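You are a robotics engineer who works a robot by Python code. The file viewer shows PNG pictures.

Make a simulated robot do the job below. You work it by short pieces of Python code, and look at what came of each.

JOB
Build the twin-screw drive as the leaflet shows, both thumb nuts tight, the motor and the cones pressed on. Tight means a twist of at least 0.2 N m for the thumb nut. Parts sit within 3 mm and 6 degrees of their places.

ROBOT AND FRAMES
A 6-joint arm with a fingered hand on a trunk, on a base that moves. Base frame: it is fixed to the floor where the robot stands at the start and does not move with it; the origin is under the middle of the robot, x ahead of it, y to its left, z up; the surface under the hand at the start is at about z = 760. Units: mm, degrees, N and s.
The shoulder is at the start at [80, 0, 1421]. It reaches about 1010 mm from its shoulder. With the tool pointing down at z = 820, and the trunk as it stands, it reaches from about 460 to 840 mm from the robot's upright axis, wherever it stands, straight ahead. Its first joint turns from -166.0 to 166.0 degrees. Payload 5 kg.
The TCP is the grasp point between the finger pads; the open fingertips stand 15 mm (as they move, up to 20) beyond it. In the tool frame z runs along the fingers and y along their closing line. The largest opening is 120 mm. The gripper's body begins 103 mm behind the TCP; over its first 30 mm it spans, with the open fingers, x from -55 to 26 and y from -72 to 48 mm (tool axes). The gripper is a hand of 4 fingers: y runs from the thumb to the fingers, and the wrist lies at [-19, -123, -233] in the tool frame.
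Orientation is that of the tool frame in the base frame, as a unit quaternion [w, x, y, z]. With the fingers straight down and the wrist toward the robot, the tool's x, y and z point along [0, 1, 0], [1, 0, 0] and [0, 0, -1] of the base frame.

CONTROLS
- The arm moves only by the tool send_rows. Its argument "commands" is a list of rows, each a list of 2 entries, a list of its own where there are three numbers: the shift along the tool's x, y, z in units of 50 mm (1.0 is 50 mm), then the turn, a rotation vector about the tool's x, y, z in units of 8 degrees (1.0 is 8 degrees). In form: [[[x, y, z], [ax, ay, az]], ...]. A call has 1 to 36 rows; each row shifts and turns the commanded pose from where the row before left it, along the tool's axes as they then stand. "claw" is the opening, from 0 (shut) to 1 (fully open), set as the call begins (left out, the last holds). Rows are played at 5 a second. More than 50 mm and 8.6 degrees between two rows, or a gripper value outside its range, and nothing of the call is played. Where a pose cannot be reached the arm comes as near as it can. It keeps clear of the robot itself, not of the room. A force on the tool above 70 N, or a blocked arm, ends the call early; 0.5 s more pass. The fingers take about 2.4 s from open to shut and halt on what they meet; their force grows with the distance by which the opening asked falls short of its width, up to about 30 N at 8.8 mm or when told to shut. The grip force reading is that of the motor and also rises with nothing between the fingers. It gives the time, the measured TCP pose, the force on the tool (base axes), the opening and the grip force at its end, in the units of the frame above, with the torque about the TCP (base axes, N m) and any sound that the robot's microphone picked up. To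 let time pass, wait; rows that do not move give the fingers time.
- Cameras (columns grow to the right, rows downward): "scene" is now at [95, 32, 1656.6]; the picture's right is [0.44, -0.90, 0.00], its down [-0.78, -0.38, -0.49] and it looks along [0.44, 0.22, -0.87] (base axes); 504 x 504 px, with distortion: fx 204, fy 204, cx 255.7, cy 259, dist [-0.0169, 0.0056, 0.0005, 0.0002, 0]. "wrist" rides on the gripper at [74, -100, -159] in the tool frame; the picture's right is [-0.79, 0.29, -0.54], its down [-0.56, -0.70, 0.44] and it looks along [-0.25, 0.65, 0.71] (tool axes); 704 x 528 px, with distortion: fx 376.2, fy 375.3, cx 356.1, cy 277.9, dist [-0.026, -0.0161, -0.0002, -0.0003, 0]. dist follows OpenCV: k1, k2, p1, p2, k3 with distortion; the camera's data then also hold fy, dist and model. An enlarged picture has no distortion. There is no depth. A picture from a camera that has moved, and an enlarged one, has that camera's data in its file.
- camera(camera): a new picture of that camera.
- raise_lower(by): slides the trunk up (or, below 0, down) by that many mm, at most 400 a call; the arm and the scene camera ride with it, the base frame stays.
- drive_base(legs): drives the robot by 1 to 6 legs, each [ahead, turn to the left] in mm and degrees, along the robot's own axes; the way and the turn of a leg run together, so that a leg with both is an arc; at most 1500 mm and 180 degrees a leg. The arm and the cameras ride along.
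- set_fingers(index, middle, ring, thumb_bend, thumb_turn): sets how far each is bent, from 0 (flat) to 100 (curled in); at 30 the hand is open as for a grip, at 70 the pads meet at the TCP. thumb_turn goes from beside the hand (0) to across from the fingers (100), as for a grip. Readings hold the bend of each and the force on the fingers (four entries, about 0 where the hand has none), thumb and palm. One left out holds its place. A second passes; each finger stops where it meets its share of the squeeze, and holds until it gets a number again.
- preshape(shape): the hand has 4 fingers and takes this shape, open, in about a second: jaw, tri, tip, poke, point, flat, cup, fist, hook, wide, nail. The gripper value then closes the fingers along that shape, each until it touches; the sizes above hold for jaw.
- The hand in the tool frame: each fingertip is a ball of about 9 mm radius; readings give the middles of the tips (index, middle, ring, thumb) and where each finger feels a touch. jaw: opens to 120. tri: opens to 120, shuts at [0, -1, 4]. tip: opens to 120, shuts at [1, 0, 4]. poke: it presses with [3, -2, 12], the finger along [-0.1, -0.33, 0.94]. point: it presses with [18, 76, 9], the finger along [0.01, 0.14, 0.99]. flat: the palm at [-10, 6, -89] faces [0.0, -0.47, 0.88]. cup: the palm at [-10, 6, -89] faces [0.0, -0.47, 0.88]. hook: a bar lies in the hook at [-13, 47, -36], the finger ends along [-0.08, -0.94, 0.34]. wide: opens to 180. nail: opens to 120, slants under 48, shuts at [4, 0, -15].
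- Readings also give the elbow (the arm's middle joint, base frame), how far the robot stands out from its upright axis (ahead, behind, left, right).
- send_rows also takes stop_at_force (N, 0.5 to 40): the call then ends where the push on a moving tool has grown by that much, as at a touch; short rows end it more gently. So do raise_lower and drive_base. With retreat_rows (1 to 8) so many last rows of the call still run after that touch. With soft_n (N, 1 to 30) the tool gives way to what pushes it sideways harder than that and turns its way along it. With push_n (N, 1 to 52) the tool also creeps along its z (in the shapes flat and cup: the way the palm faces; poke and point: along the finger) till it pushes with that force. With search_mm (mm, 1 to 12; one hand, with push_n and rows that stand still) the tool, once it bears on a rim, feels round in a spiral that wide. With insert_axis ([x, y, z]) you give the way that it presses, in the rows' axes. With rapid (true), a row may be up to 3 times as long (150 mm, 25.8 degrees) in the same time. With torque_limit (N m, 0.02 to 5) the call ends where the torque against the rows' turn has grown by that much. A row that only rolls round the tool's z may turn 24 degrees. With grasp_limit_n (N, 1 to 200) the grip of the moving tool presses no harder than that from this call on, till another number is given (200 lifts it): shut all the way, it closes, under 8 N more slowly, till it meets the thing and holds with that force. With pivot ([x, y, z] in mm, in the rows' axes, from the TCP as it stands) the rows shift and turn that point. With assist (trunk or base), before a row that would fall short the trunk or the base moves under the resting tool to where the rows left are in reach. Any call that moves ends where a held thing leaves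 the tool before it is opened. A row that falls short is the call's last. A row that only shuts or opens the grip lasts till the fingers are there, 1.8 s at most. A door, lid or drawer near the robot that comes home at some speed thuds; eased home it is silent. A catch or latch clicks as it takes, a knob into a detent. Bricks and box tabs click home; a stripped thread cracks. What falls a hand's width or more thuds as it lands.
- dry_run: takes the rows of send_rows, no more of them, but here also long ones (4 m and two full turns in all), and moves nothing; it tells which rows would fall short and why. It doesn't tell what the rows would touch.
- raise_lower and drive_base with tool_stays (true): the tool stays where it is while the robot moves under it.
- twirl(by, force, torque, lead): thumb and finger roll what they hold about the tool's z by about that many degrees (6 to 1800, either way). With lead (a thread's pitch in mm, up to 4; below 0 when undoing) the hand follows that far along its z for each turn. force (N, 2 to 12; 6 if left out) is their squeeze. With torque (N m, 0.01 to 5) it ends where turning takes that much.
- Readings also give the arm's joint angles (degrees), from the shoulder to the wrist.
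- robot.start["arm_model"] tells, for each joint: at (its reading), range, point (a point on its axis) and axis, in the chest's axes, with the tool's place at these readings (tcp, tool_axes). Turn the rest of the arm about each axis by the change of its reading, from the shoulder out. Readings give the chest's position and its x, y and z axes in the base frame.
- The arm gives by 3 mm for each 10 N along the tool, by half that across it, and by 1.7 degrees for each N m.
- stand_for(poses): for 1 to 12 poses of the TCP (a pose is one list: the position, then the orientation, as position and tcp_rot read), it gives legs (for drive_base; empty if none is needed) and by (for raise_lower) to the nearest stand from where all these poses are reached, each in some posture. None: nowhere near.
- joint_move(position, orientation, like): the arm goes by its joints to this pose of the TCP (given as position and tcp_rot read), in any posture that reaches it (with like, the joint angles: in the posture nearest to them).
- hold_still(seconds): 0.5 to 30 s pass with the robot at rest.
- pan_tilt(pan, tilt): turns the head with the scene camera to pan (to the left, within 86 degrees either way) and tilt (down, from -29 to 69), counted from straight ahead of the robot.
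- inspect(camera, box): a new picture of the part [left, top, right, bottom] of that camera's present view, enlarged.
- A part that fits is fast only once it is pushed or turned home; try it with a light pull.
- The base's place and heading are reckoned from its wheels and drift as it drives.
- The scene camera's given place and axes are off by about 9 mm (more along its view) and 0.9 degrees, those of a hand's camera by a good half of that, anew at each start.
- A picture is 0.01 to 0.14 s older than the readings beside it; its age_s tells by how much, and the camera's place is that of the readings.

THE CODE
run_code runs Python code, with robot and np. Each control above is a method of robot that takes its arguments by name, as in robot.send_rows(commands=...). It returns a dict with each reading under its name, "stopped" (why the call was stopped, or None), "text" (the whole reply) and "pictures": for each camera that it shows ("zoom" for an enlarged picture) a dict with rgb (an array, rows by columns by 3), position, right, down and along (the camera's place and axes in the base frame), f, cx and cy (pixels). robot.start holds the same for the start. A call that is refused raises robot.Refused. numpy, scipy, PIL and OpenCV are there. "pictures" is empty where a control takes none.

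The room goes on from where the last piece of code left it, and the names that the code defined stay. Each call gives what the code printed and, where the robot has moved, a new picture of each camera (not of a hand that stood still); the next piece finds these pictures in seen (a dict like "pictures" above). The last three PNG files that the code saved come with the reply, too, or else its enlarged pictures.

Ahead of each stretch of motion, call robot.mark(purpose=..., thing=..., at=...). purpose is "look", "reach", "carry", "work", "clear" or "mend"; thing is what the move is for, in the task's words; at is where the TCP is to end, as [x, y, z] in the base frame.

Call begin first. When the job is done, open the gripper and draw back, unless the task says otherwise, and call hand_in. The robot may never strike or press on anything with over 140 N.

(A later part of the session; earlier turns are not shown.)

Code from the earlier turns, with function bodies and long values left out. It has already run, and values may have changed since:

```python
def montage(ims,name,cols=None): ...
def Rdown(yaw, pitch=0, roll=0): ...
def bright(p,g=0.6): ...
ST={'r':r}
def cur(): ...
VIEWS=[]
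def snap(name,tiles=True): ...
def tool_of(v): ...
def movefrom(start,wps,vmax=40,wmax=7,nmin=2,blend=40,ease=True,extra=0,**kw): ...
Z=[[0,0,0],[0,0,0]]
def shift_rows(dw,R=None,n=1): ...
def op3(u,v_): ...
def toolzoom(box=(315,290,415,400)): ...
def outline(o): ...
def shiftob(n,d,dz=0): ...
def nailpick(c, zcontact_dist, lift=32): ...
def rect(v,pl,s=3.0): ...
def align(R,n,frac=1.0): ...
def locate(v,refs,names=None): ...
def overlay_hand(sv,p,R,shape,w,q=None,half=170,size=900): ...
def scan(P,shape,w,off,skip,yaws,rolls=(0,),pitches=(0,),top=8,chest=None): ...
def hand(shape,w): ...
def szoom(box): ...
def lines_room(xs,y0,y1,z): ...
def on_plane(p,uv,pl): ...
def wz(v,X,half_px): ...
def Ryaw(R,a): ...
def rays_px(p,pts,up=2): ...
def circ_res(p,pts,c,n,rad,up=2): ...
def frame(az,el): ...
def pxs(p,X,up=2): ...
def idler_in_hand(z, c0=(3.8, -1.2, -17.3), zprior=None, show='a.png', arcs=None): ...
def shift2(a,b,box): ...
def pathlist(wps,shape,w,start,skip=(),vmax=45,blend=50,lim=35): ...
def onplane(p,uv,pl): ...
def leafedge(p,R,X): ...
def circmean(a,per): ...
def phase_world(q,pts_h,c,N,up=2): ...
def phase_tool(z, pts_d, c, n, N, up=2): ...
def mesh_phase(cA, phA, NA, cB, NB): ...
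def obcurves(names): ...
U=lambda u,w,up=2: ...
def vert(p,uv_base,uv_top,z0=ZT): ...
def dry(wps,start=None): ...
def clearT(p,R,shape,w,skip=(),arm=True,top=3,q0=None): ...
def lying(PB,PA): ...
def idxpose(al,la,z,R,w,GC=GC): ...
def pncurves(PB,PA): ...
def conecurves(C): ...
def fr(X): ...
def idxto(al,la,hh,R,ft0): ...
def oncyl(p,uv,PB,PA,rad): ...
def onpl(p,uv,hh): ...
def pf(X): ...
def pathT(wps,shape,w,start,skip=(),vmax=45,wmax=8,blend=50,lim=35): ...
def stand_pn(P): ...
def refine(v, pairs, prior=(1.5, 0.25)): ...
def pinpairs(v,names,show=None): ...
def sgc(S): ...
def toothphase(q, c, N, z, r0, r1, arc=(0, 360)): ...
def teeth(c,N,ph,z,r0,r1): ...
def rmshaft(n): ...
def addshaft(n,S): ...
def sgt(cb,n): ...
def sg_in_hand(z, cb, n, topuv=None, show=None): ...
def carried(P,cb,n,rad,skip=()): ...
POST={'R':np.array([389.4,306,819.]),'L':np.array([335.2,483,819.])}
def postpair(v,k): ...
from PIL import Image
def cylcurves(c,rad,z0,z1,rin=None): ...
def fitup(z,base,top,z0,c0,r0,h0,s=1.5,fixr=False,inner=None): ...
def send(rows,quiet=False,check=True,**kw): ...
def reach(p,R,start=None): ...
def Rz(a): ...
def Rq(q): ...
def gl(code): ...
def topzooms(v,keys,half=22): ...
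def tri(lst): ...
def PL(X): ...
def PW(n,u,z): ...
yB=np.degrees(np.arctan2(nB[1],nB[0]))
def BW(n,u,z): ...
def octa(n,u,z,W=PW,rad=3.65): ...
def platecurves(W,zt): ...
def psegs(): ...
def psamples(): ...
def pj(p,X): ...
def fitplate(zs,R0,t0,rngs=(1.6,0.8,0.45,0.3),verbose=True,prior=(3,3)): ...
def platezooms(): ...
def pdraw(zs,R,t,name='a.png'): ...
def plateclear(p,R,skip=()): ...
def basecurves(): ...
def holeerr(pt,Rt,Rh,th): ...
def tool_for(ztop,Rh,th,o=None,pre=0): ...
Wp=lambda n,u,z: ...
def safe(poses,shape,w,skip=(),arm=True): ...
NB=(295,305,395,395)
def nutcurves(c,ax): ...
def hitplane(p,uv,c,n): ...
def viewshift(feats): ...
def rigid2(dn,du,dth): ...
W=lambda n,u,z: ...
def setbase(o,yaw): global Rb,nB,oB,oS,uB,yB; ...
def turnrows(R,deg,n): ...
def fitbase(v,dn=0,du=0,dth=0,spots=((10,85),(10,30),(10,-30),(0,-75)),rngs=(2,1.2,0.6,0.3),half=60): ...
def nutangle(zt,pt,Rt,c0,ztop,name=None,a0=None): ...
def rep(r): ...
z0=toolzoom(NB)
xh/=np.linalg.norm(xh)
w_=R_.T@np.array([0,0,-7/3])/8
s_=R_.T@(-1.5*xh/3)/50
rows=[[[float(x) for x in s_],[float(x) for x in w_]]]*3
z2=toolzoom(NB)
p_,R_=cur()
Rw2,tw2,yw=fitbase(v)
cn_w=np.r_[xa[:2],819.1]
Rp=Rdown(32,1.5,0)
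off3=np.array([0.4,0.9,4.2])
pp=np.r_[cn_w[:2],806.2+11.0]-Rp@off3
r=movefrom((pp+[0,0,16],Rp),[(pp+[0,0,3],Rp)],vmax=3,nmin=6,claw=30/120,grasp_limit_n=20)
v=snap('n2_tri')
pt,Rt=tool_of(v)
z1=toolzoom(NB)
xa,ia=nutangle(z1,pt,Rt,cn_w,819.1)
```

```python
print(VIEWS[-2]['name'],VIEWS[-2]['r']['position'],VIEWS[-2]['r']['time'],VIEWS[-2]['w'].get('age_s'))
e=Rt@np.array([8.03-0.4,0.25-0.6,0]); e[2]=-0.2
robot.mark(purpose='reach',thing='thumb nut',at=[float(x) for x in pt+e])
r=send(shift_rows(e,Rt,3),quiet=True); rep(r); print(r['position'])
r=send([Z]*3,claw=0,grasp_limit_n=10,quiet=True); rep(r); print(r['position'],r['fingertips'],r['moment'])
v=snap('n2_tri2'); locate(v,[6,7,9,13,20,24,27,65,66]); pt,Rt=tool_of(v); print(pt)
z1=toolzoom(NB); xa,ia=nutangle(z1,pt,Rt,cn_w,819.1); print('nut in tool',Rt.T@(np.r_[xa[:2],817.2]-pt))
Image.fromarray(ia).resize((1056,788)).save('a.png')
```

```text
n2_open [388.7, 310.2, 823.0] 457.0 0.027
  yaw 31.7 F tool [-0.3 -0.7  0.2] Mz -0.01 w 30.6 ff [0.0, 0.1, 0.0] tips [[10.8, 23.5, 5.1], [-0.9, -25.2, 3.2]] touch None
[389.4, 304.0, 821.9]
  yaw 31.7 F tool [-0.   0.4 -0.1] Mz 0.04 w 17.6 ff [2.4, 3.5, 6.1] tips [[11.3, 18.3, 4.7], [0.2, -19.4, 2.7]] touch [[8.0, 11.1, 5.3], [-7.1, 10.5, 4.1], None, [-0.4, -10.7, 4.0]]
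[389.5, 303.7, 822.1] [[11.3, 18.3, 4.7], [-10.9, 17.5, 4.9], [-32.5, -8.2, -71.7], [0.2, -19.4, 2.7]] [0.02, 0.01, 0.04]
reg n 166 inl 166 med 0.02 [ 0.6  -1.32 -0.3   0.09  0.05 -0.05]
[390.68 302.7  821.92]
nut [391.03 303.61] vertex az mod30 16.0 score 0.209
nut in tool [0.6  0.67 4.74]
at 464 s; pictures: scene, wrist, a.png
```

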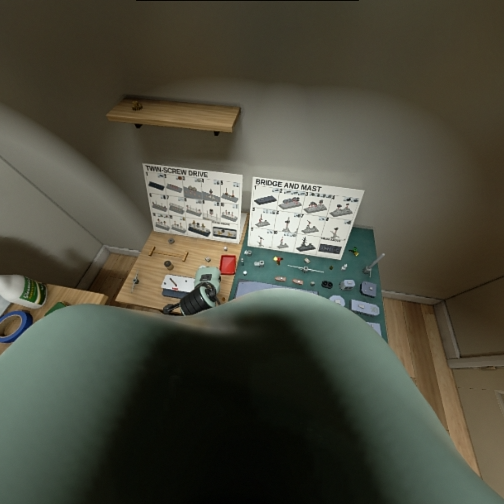

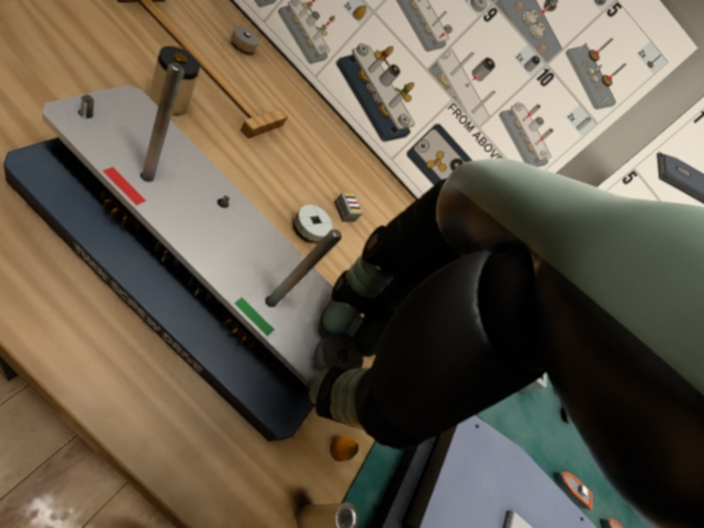

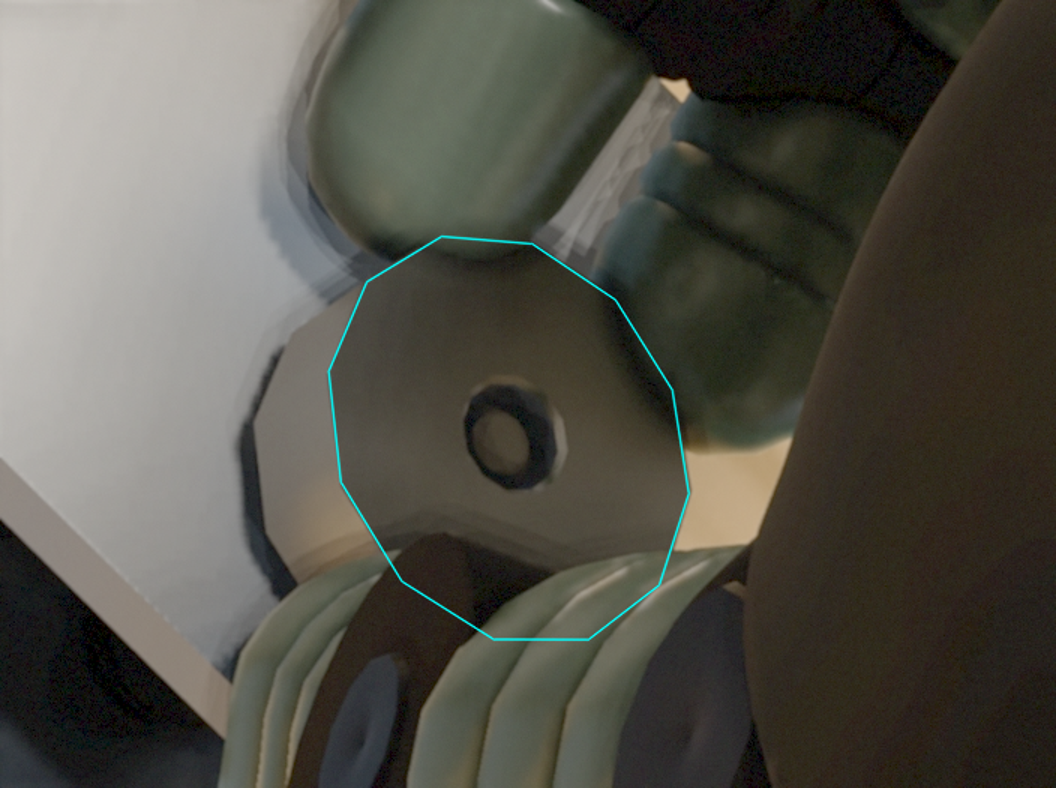

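```python
robot.mark(purpose='work',thing='thumb nut',at=[float(x) for x in pt])
r=send([Z],grasp_limit_n=15,quiet=True); rep(r)
r=send(turnrows(Rt,12,5),torque_limit=0.27,quiet=True); rep(r); print(r['stopped'],r['time'],r['moment'],r['position'])
v=snap('n2_tri3'); locate(v,[6,7,9,13,20,24,27,65,66]); pt,Rt=tool_of(v); print(pt)
z1=toolzoom(NB); xa,ia=nutangle(z1,pt,Rt,cn_w,819.1); print('nut in tool',Rt.T@(np.r_[xa[:2],817.2]-pt))
Image.fromarray(ia).resize((1056,788)).save('a.png')
```

```text
yaw 31.7 F tool [-0.2  0.1 -0.4] Mz 0.03 w 17.6 ff [3.9, 5.4, 9.8] tips [[11.0, 17.3, 4.4], [0.2, -19.4, 2.7]] touch [[8.0, 11.0, 3.9], [-8.3, 10.5, 4.6], None, [0.2, -10.8, 3.0]]
  yaw 20.4 F tool [ 1.2 -0.7 -0.7] Mz 0.08 w 15.8 ff [9.2, 8.8, 14.8] tips [[11.4, 16.8, 5.0], [-0.8, -18.4, 3.2]] touch [[7.2, 11.7, 4.5], [-7.3, 12.4, 5.5], None, [0.6, -10.9, 2.7]]
None 465.6 [0.0, -0.05, 0.08] [389.1, 304.0, 822.1]
reg n 145 inl 143 med 0.02 [ 0.94 -1.78 -0.28  0.14  0.    0.03]
[390.37 302.59 822.22]
nut [391.47 303.58] vertex az mod30 16.7 score 0.187
nut in tool [0.53 1.24 5.06]
at 466 s; pictures: scene, wrist, a.png
```

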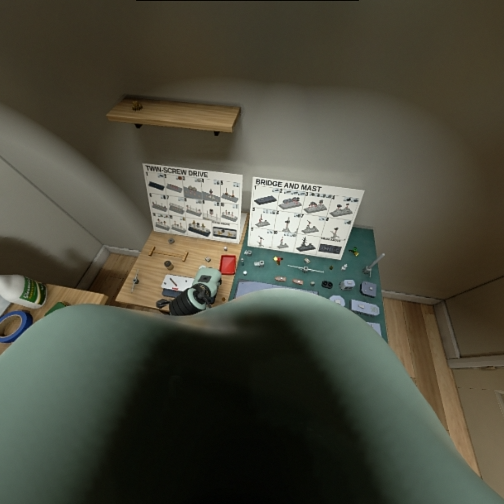

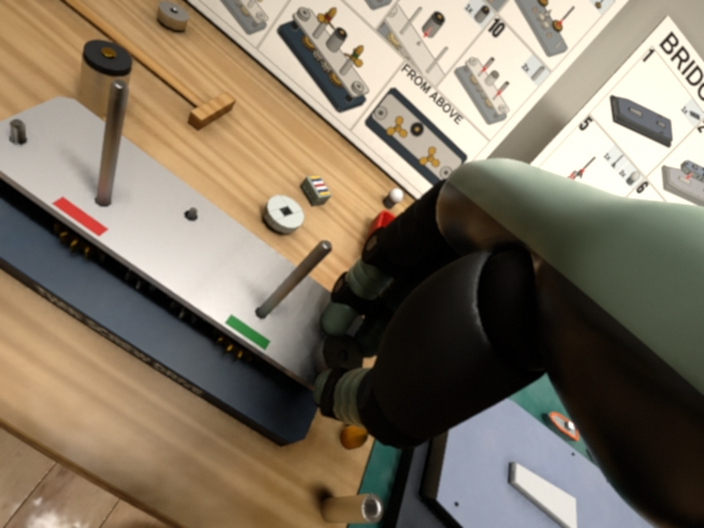

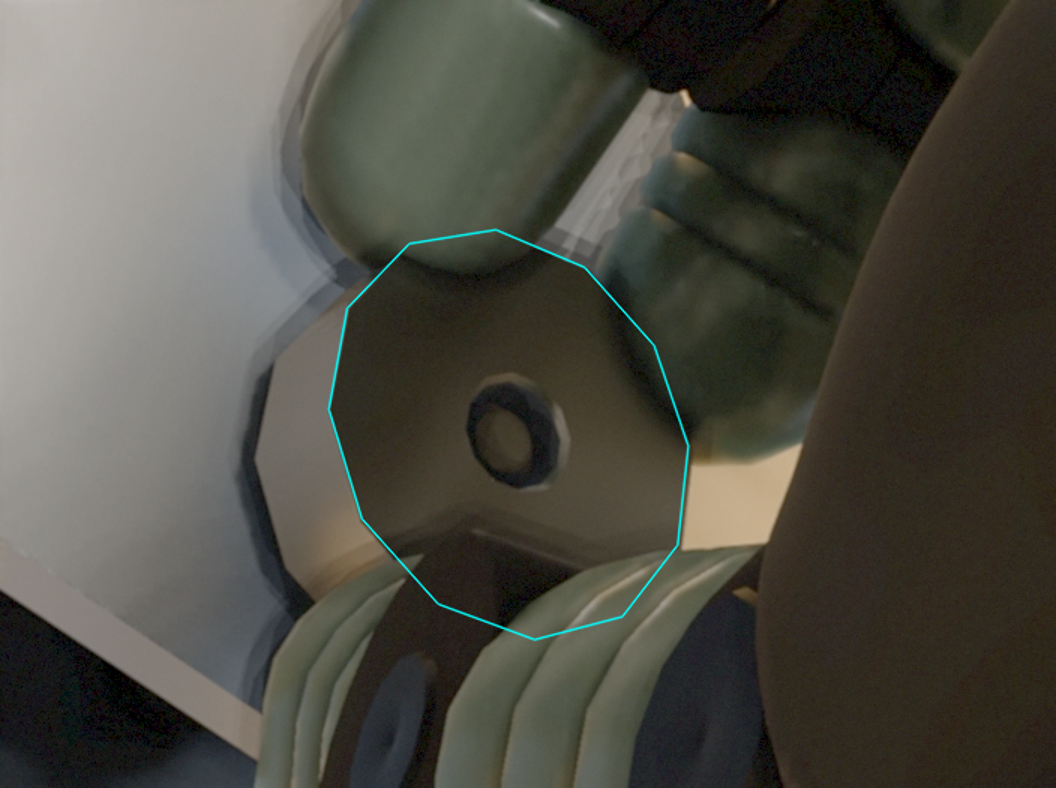

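```python
r=send([Z],grasp_limit_n=22,quiet=True); rep(r); print(r['moment'],r['time'])
r=send(turnrows(Rt,18,4),torque_limit=0.24,quiet=True); rep(r); print(r['stopped'],r['time'],r['moment'],r['position'])
print(r['text'][-500:])
v=snap('n2_tri4'); locate(v,[6,7,9,13,20,24,27,65,66]); pt,Rt=tool_of(v); print(pt)
z1=toolzoom(NB); xa,ia=nutangle(z1,pt,Rt,cn_w,819.1); print('nut in tool',Rt.T@(np.r_[xa[:2],817.2]-pt))
Image.fromarray(ia).resize((1056,788)).save('a.png')
```

```text
yaw 20.5 F tool [ 0.3 -0.9  0.2] Mz 0.14 w 15.7 ff [12.5, 9.6, 20.6] tips [[11.1, 15.6, 4.0], [-0.8, -18.4, 3.2]] touch [[7.9, 11.8, 3.9], [-7.4, 11.5, 5.8], None, [0.3, -11.2, 3.2]]
[0.0, -0.01, 0.14] 466.2
  yaw 2.3 F tool [ 1.3 -2.3 -0.4] Mz 0.16 w 15.7 ff [15.3, 10.0, 21.7] tips [[10.5, 18.0, 4.0], [-0.8, -18.4, 3.2]] touch [[6.8, 12.2, 3.9], [-7.3, 11.9, 4.2], None, [-0.8, -11.0, 3.0]]
None 467.4 [0.01, 0.03, 0.16] [390.5, 303.5, 821.8]
 3.2]]
touch: [[6.8, 12.2, 3.9], [-7.3, 11.9, 4.2], -, [-0.8, -11.0, 3.0]]
joint angles: [-79.2, -8.3, 0.0, 132.5, -39.8, -108.8, 58.5]
elbow: [204.5, -18.3, 891.0]
joints allow a turn about the tool's z of: [10.0, -120.0]
trunk travel left (down, up): [-580.0, 260.0]
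robot x, y, heading: [132.3, 2.4, -0.0]
stands out: [325.0, 296.0, 388.0, 338.0]
chest position: [129.5, 2.0, 1302.5]
chest axes: [[1.0, 0.0015, 0.0001], [-0.0015, 1.0, -0.0004], [-0.0001, 0.0004, 1.0]]
head pan, tilt: [26.2, 60.6]
reg n 52 inl 52 med 0.02 [ 0.13 -0.1   0.92 -0.11 -0.09  0.06]
[389.44 303.34 822.46]
nut [391.33 303.94] vertex az mod30 0.9 score 0.194
nut in tool [0.51 1.79 5.31]
at 467 s; pictures: scene, wrist, a.png
```

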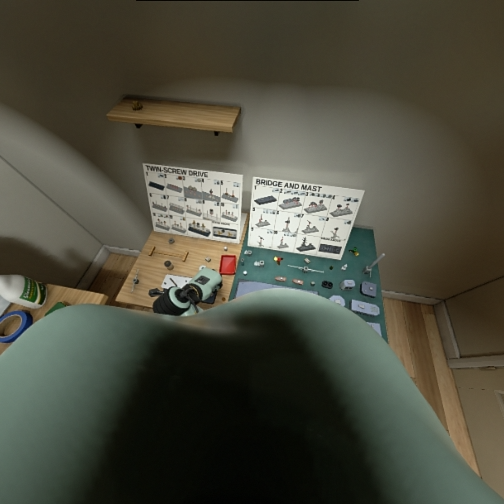

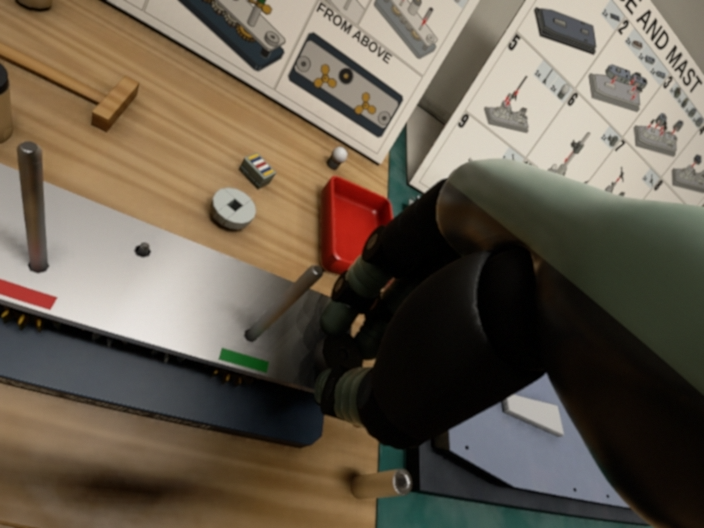

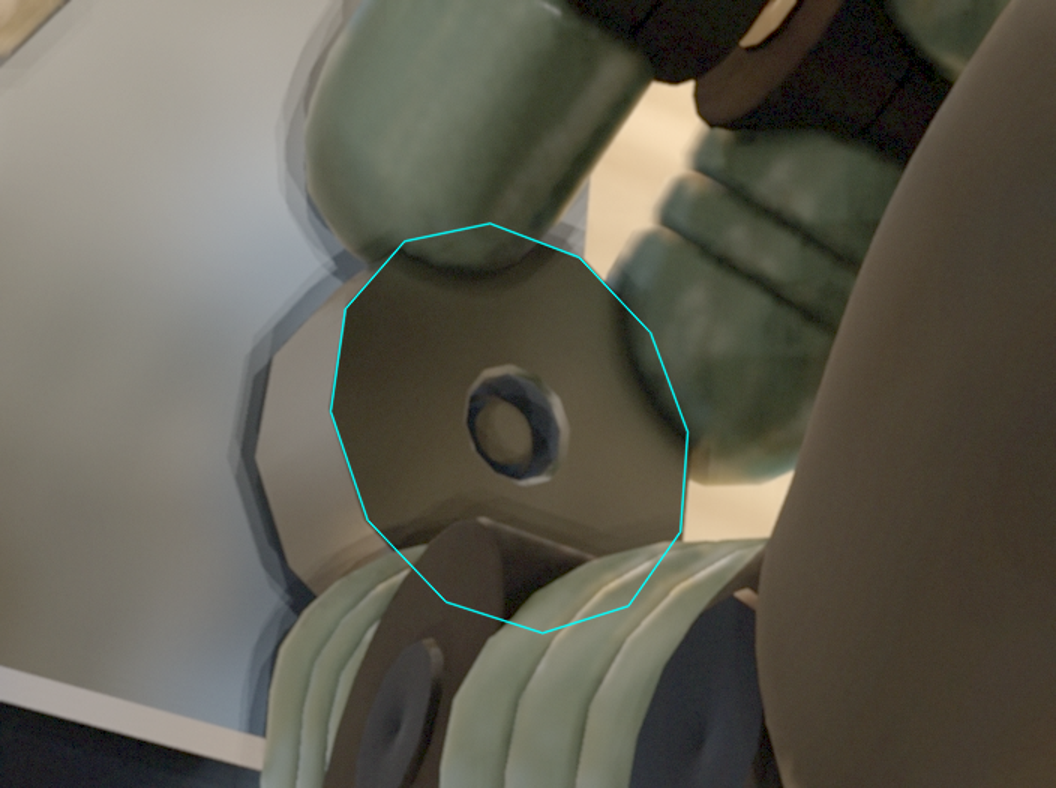

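```python
REFS=[6,7,9,13,20,24,27,65,66]
def look_nut(name,c0,ztop=819.1,refs=REFS):
    v=snap(name); locate(v,refs); pt,Rt=tool_of(v)
    z1=toolzoom(NB); xa,ia=nutangle(z1,pt,Rt,c0,ztop); nt=Rt.T@(np.r_[xa[:2],817.2]-pt); print('tcp',pt.round(2),'nut in tool',nt.round(2))
    Image.fromarray(ia).resize((1056,788)).save('a.png')
    return pt,Rt,xa
cn_w=np.r_[xa[:2],819.1]
Rp=Rdown(38,1.5,0); pp=np.r_[cn_w[:2],817.5]-Rp@off3
r=send([Z],claw=26/120,quiet=True); rep(r); print(r['position'])
pt,Rt,xa=look_nut('n2_s1',cn_w)
r=movefrom((pt,Rt),[(pp,Rp)],wmax=8,ease=False); rep(r)
pt,Rt,xa=look_nut('n2_s2',cn_w)
```

```text
yaw 2.3 F tool [ 0.4 -0.6 -0.2] Mz -0.01 w 26.7 ff [0.1, 0.0, 0.0] tips [[11.8, 21.9, 4.3], [-0.3, -24.1, 2.9]] touch None
[391.0, 303.1, 822.0]
reg n 50 inl 50 med 0.02 [ 0.01 -0.28  0.   -0.02 -0.12  0.11]
nut [391.04 304.15] vertex az mod30 28.1 score 0.245
tcp [389.98 303.04 822.38] nut in tool [1.07 0.97 5.2 ]
stopped: None | time=470.4 position=[391.8, 303.4, 821.1] ft_force=[-0.7, 0.1, 0.6] moment=[0.01, 0.02, -0.02] grip_width=26.7 finger_force=0.1 finger forces=[0.0, 0.0, 0.0, 0.1, 0.0, 0.1] fingertips=[[11.8, 21.9, 4.3], [-10.6, 22.3, 5.1], [-33.7, -7.6, -65.7], [-0.3, -24.1, 2.9]] joint angles=[-66.1, -16.6, 0.0, 139.4, -17.4, -87.8, 23.4] robot x, y, heading=[132.3, 2.4, -0.0] stands out=[330.0, 296.0, 355.0, 338.0]
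  yaw 37.8 F tool [ 0.5 -0.5 -0.6] Mz -0.02 w 26.7 ff [0.0, 0.0, 0.0] tips [[11.8, 21.9, 4.3], [-0.3, -24.1, 2.9]] touch None
reg n 172 inl 172 med 0.02 [-0.2  -0.84 -0.6   0.23  0.09 -0.01]
nut [391.12 303.63] vertex az mod30 27.9 score 0.236
tcp [392.27 302.96 821.86] nut in tool [ 1.25 -0.64  4.64]
at 470 s; pictures: scene, wrist, a.png
```

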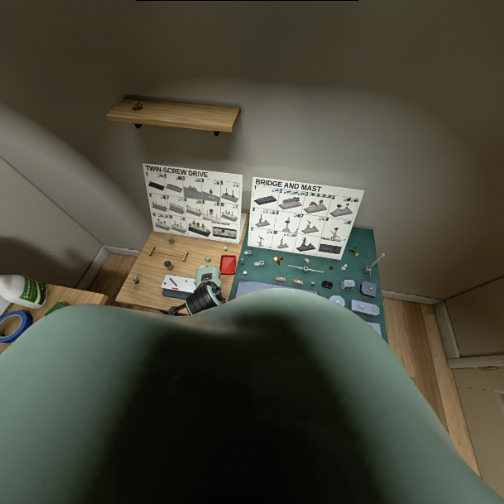

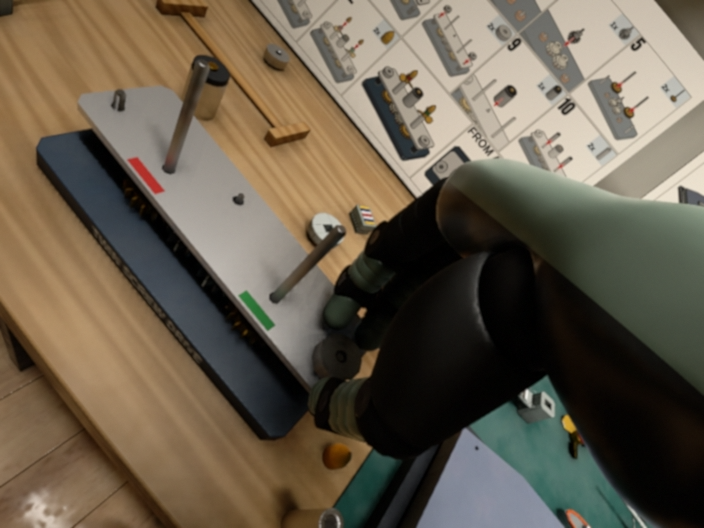

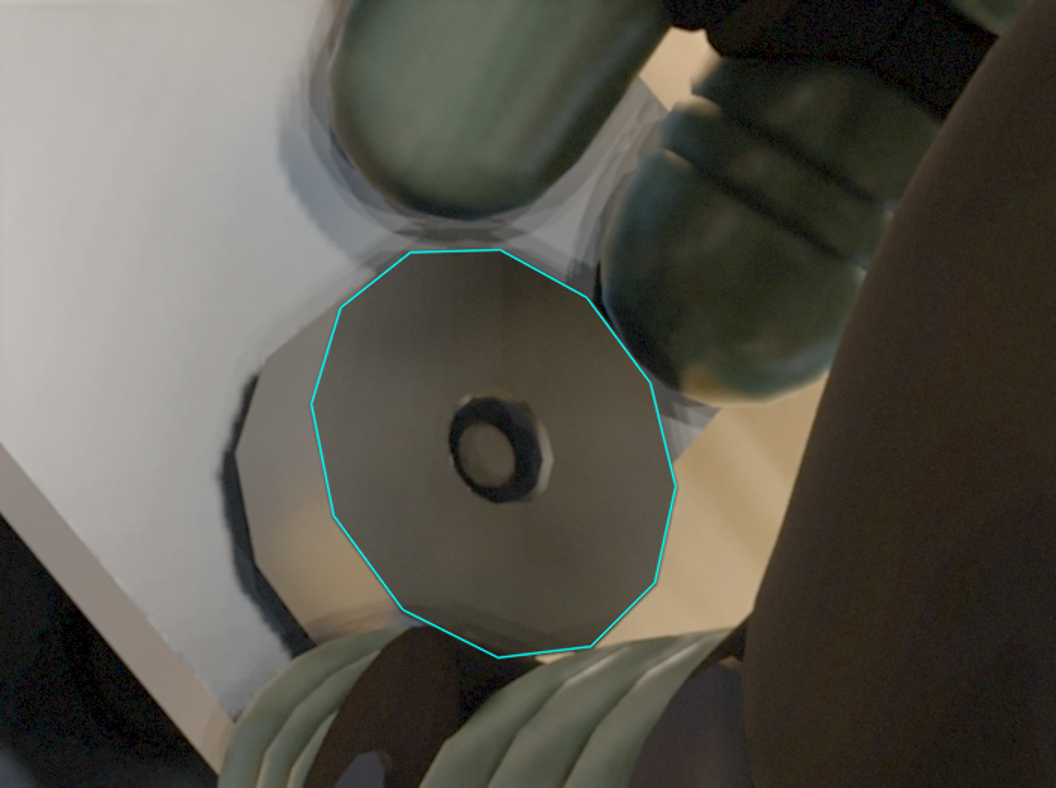

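```python
import inspect as _i
print(cur()); print(pt,xa,off3)
print({k:v for k,v in ST['r'].items() if k not in('pictures','text')})
```

```text
(array([391.8, 303.4, 821.1]), array([[-0.61,  0.79,  0.03],
       [ 0.79,  0.61,  0.02],
       [-0.  ,  0.03, -1.  ]]))
[392.27 302.96 821.86] [391.12 303.63  27.87] [0.4 0.9 4.2]
{'stopped': None, 'time': 470.4, 'position': [391.8, 303.4, 821.1], 'tcp_rot': [0.009, 0.44, 0.898, 0.013], 'ft_force': [-0.7, 0.1, 0.6], 'moment': [0.01, 0.02, -0.02], 'grip_width': 26.7, 'finger_force': 0.1, 'shape': 'tri', 'bend': [61.0, 61.0, 95.0, 60.0, 100.0], 'finger forces': [0.0, 0.0, 0.0, 0.1, 0.0, 0.1], 'fingertips': [[11.8, 21.9, 4.3], [-10.6, 22.3, 5.1], [-33.7, -7.6, -65.7], [-0.3, -24.1, 2.9]], 'joint angles': [-66.1, -16.6, 0.0, 139.4, -17.4, -87.8, 23.4], 'elbow': [178.5, -71.5, 899.3], "joints allow a turn about the tool's z of": [40.0, -90.0], 'trunk travel left (down, up)': [-580.0, 260.0], 'robot x, y, heading': [132.3, 2.4, -0.0], 'stands out': [330.0, 296.0, 355.0, 338.0], 'chest position': [129.6, 1.4, 1302.5], 'chest axes': [[1.0, 0.0014, 0.0], [-0.0014, 1.0, 0.0], [0.0, 0.0, 1.0]], 'head pan, tilt': [26.2, 60.6]}
at 470 s; pictures: none, as the robot has not moved
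```

```python
pt,Rt,xa=look_nut('t2',xa[:2])
Image.fromarray(VIEWS[-1]['rgb'] if 'rgb' in VIEWS[-1] else seen['wrist']['rgb']).save('b.png')
```

```text
reg n 173 inl 173 med 0.02 [-0.17 -0.96 -0.8   0.26  0.1  -0.01]
nut [391.11 303.57] vertex az mod30 27.9 score 0.238
tcp [392.37 302.91 821.71] nut in tool [ 1.31 -0.73  4.49]
at 470 s; pictures: a.png, b.png
```

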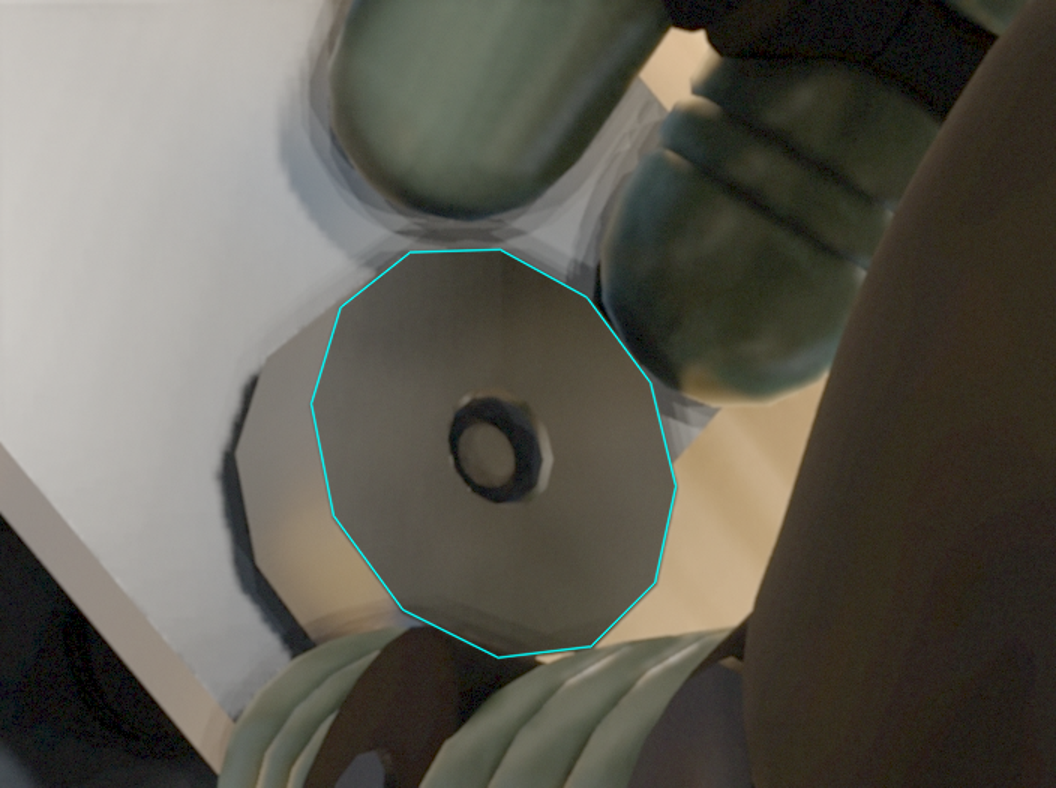

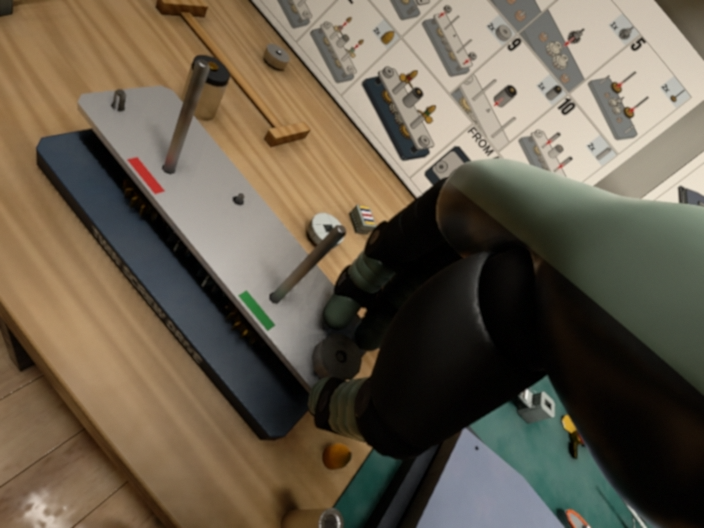

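```python
robot.mark(purpose='work',thing='right thumb nut',at=[391.5,302,821.5])
r=send([[[0.9/50,-1.5/50,0],[0,0,0]]],quiet=True); rep(r)
r=send([Z]*3,claw=0,grasp_limit_n=22,quiet=True); rep(r)
r=robot.hold_still(seconds=0.5); ST['r']=r; rep(r)
```

```text
yaw 37.8 F tool [-0.4 -0.4 -0. ] Mz 0.0 w 26.7 ff [0.0, 0.0, 0.0] tips [[11.8, 21.9, 4.3], [-0.3, -24.1, 2.9]] touch None
  yaw 37.7 F tool [-0.1  1.  -0. ] Mz 0.01 w 18.4 ff [9.6, 8.9, 15.7] tips [[11.3, 17.8, 4.8], [0.5, -17.1, 3.0]] touch [[7.7, 12.3, 3.9], [-7.9, 12.0, 4.1], None, [0.5, -10.9, 3.7]]
  yaw 37.8 F tool [-0.1  1.4  0.1] Mz 0.04 w 18.2 ff [9.9, 9.0, 16.6] tips [[11.3, 17.8, 4.8], [0.0, -17.7, 1.8]] touch [[7.7, 12.3, 5.4], [-7.6, 12.2, 3.6], None, [0.2, -11.7, 2.6]]
at 473 s; pictures: scene, wrist
```

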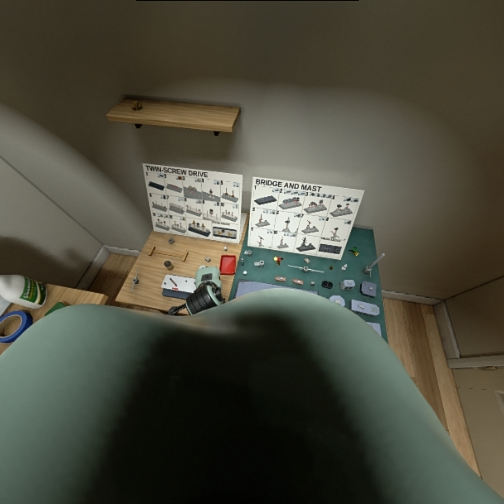

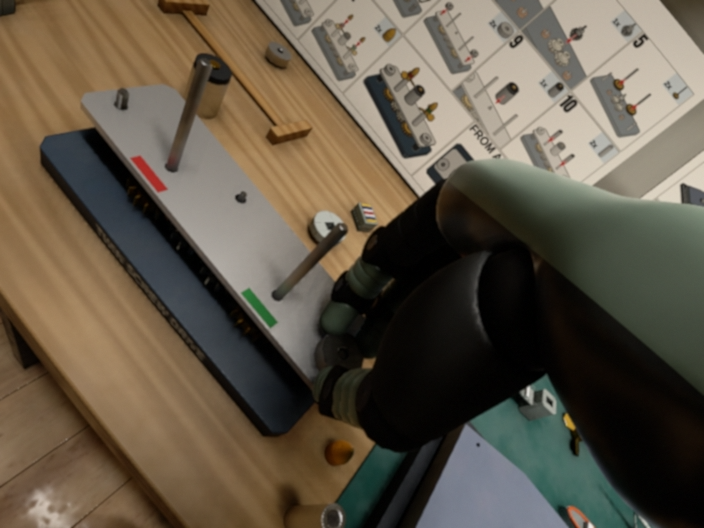

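```python
r=send(turnrows(Rt,35,8),torque_limit=0.27,quiet=True); print(r['stopped']); rep(r)
r=robot.hold_still(seconds=0.5); ST['r']=r; rep(r)
pt,Rt,xa=look_nut('t3',xa[:2])
```

```text
None
  yaw 3.2 F tool [ 3.  -1.7  0.1] Mz 0.19 w 17.1 ff [16.5, 8.8, 19.0] tips [[11.6, 17.4, 4.7], [-2.3, -17.7, 2.2]] touch [[6.6, 13.2, 4.2], [-8.0, 12.0, 4.2], None, [0.7, -11.2, 3.2]]
  yaw 3.2 F tool [ 3.1 -0.9 -0.3] Mz 0.24 w 16.9 ff [17.0, 8.5, 19.0] tips [[11.6, 17.4, 4.7], [-1.3, -18.2, 2.5]] touch [[7.6, 13.0, 5.3], [-8.2, 11.3, 3.8], None, [0.3, -11.4, 2.7]]
reg n 51 inl 51 med 0.02 [ 0.31 -0.46  1.05 -0.09  0.04  0.1 ]
nut [391.25 303.94] vertex az mod30 4.0 score 0.197
tcp [389.19 303.26 822.76] nut in tool [0.58 1.99 5.59]
at 476 s; pictures: scene, wrist, a.png
```

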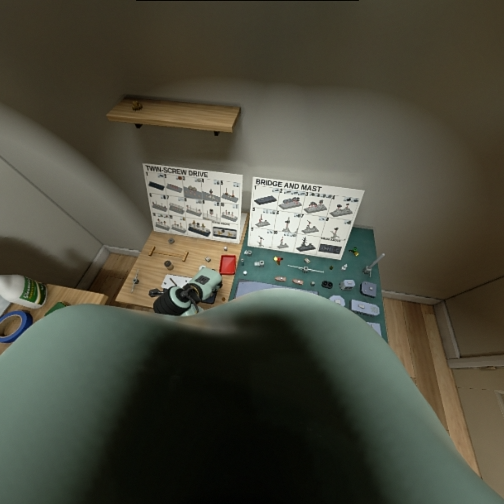

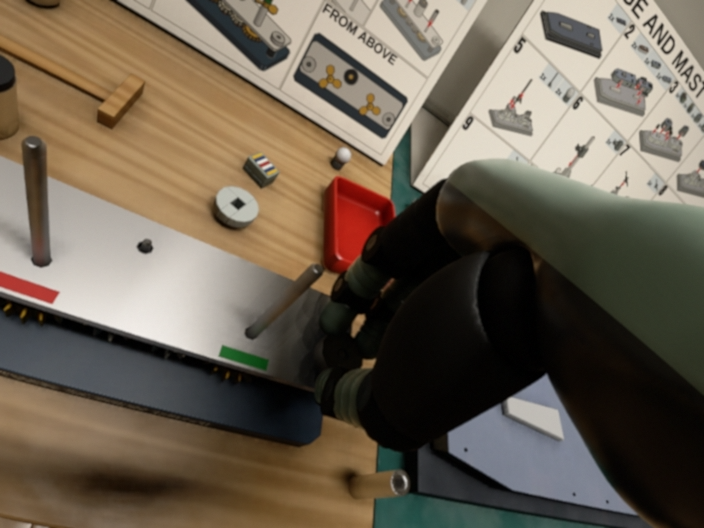

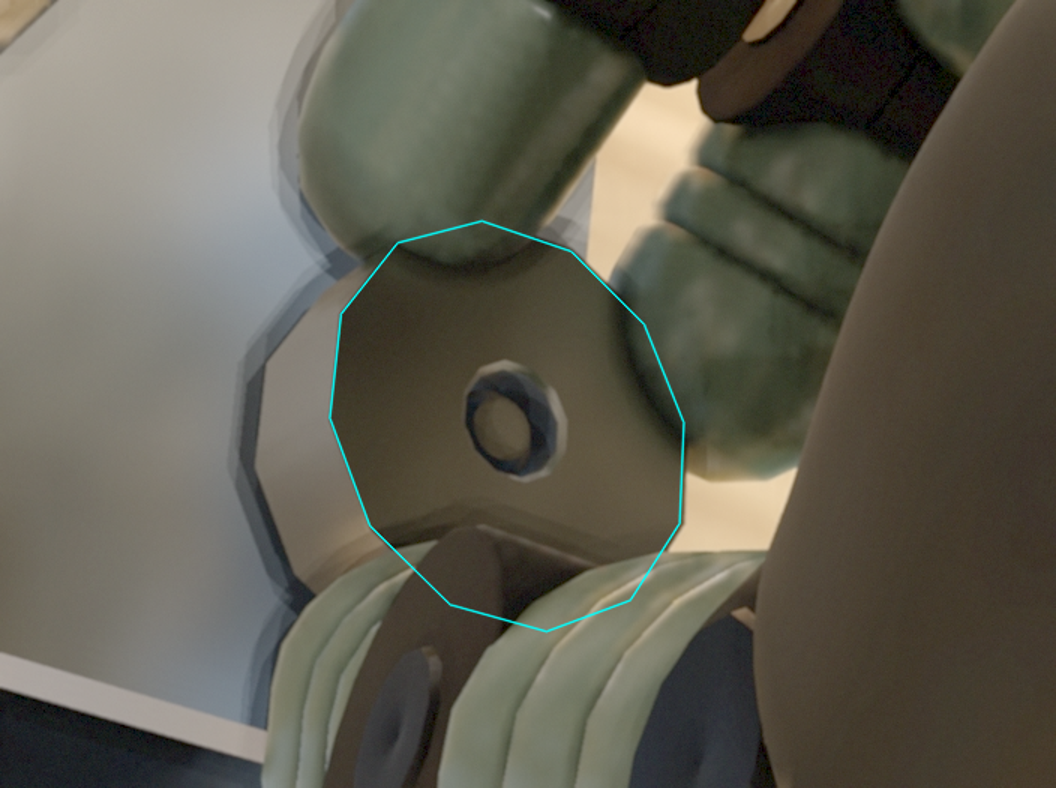

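```python
r=send([Z],claw=26/120,quiet=True); rep(r)
pt,Rt,xa=look_nut('t4',xa[:2])
print(cur()[0])
```

```text
yaw 2.9 F tool [ 1.2 -0.  -0.3] Mz -0.02 w 26.9 ff [0.0, 0.1, 0.0] tips [[11.3, 21.9, 5.3], [-0.4, -23.2, 2.7]] touch None
reg n 51 inl 50 med 0.04 [ 0.69 -2.88 -1.4   0.53 -0.26  0.12]
nut [390.89 302.83] vertex az mod30 5.9 score 0.25
tcp [390.69 300.25 820.04] nut in tool [2.56 0.28 2.85]
[389.3 301.2 820.2]
at 478 s; pictures: scene, wrist, a.png
```

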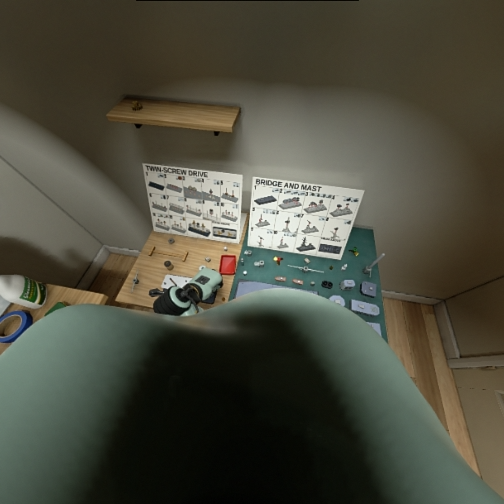

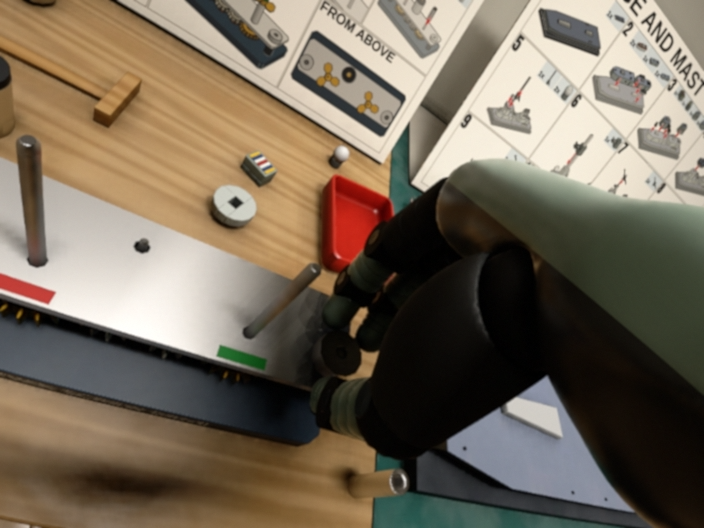

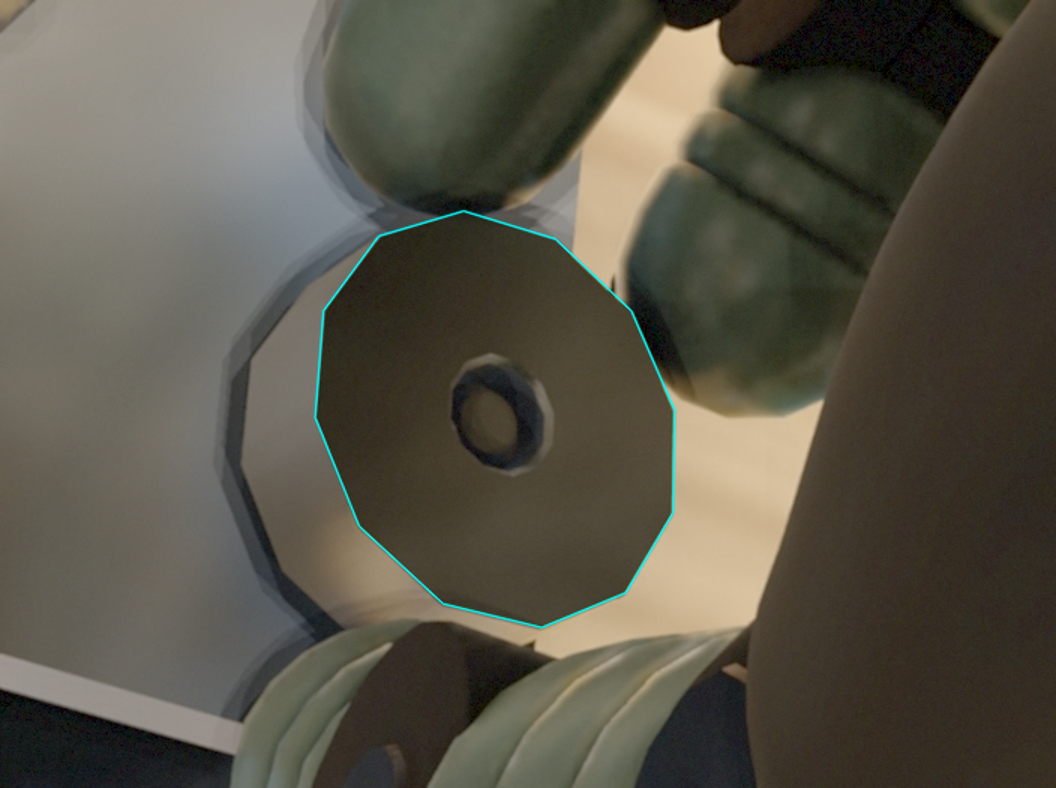

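```python
pc,Rc=cur()
Rs=Rz(34.5)@Rc
ps=np.array([390.1,303.2,821.1])
print(reach(ps,Rs))
r=movefrom((pc,Rc),[(ps,Rs)],wmax=8,quiet=True); rep(r); print(cur()[0])
pt,Rt,xa=look_nut('t5',np.array([391.1,303.6]))
```

```text
every row is in reach
  yaw 37.5 F tool [-0.1 -0.6 -0.5] Mz -0.01 w 24.5 ff [0.0, 0.0, 0.0] tips [[11.3, 21.9, 5.3], [-0.3, -23.2, 4.1]] touch None
[390.2 305.1 822.4]
reg n 165 inl 165 med 0.01 [-0.02 -0.87 -0.37  0.09 -0.    0.02]
nut [391.22 303.83] vertex az mod30 4.3 score 0.213
tcp [390.53 304.36 822.63] nut in tool [-0.78  0.11  5.44]
at 479 s; pictures: scene, wrist, a.png
```

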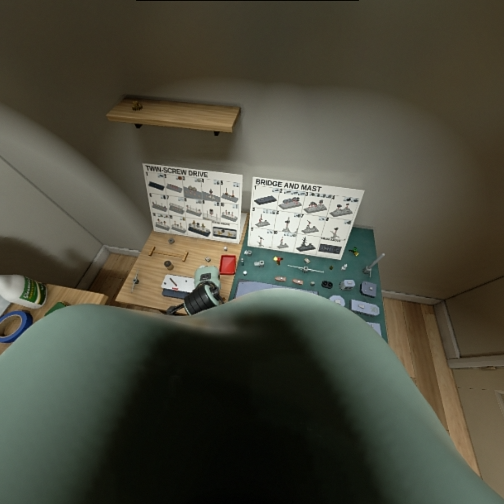

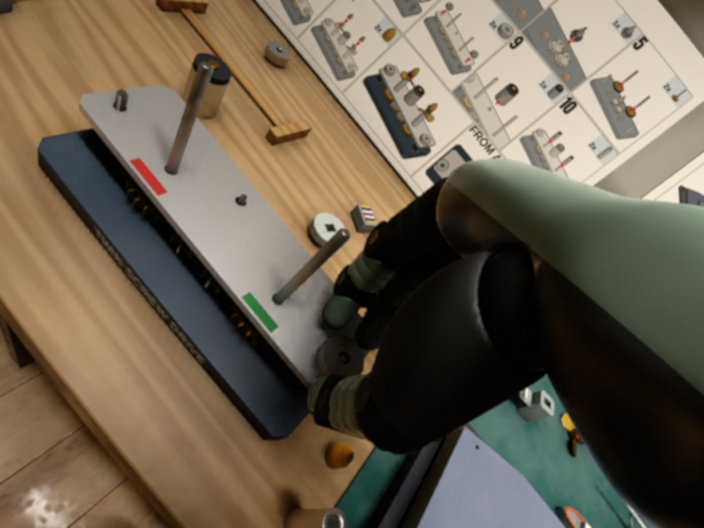

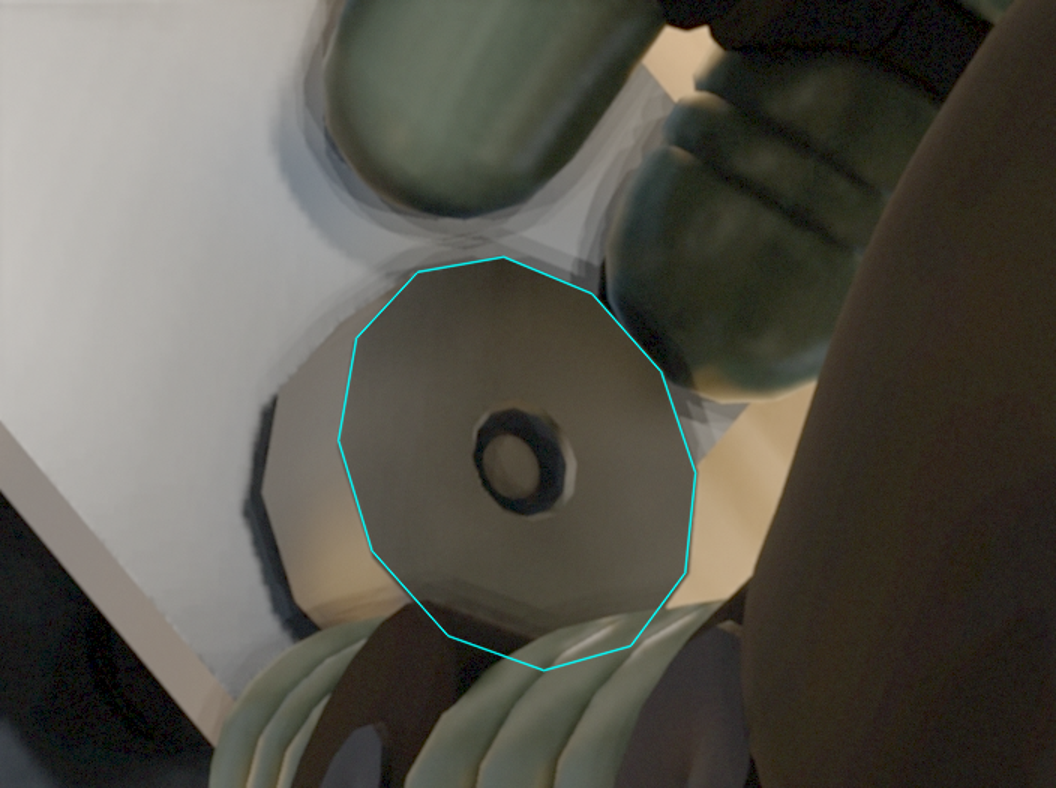

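```python
r=send([[[-1.0/50,-0.6/50,0.9/50],[0,0,0]],Z,Z],claw=0,grasp_limit_n=22,quiet=True); rep(r)
r=robot.hold_still(seconds=0.5); ST['r']=r; rep(r)
if np.linalg.norm(r.get('mean force',r['ft_force']))<4 and r['grip_width']>15:
    r=send(turnrows(Rt,35,8),torque_limit=0.29,quiet=True); print(r['stopped']); rep(r)
    r=robot.hold_still(seconds=0.5); ST['r']=r; rep(r)
    pt,Rt,xa=look_nut('t6',xa[:2])
```

```text
yaw 37.4 F tool [ 0.5 -0.8 -0.2] Mz 0.04 w 17.2 ff [6.5, 6.9, 14.3] tips [[12.1, 16.7, 5.3], [0.6, -18.5, 3.5]] touch [[7.7, 12.1, 4.8], [-7.2, 13.2, 3.8], None, [-0.6, -11.9, 4.5]]
  yaw 37.4 F tool [ 0.7 -2.3 -0.3] Mz 0.0 w 16.1 ff [9.7, 8.7, 19.7] tips [[11.3, 15.9, 4.9], [0.1, -18.1, 4.3]] touch [[6.9, 11.5, 5.3], [-7.1, 13.0, 4.8], None, [0.9, -10.8, 4.2]]
None
  yaw 2.8 F tool [-0.9 -3.1  0.2] Mz 0.21 w 15.0 ff [15.5, 8.1, 21.6] tips [[12.0, 16.4, 4.0], [-5.5, -18.1, 2.7]] touch [[7.5, 12.0, 3.7], [-8.7, 11.0, 3.1], None, [-3.1, -10.3, 2.9]]
  yaw 2.8 F tool [-0.9 -3.4 -0.4] Mz 0.23 w 14.8 ff [16.3, 7.4, 22.0] tips [[13.7, 16.5, 4.5], [-4.6, -16.1, 2.5]] touch [[8.6, 12.0, 4.1], [-7.8, 10.3, 3.2], None, [-2.5, -10.8, 3.5]]
reg n 50 inl 50 med 0.02 [ 0.31  0.01  0.31 -0.05 -0.15 -0.01]
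nut [390.95 304.13] vertex az mod30 6.5 score 0.198
tcp [389.48 303.13 821.85] nut in tool [0.94 1.41 4.68]
at 484 s; pictures: scene, wrist, a.png
```

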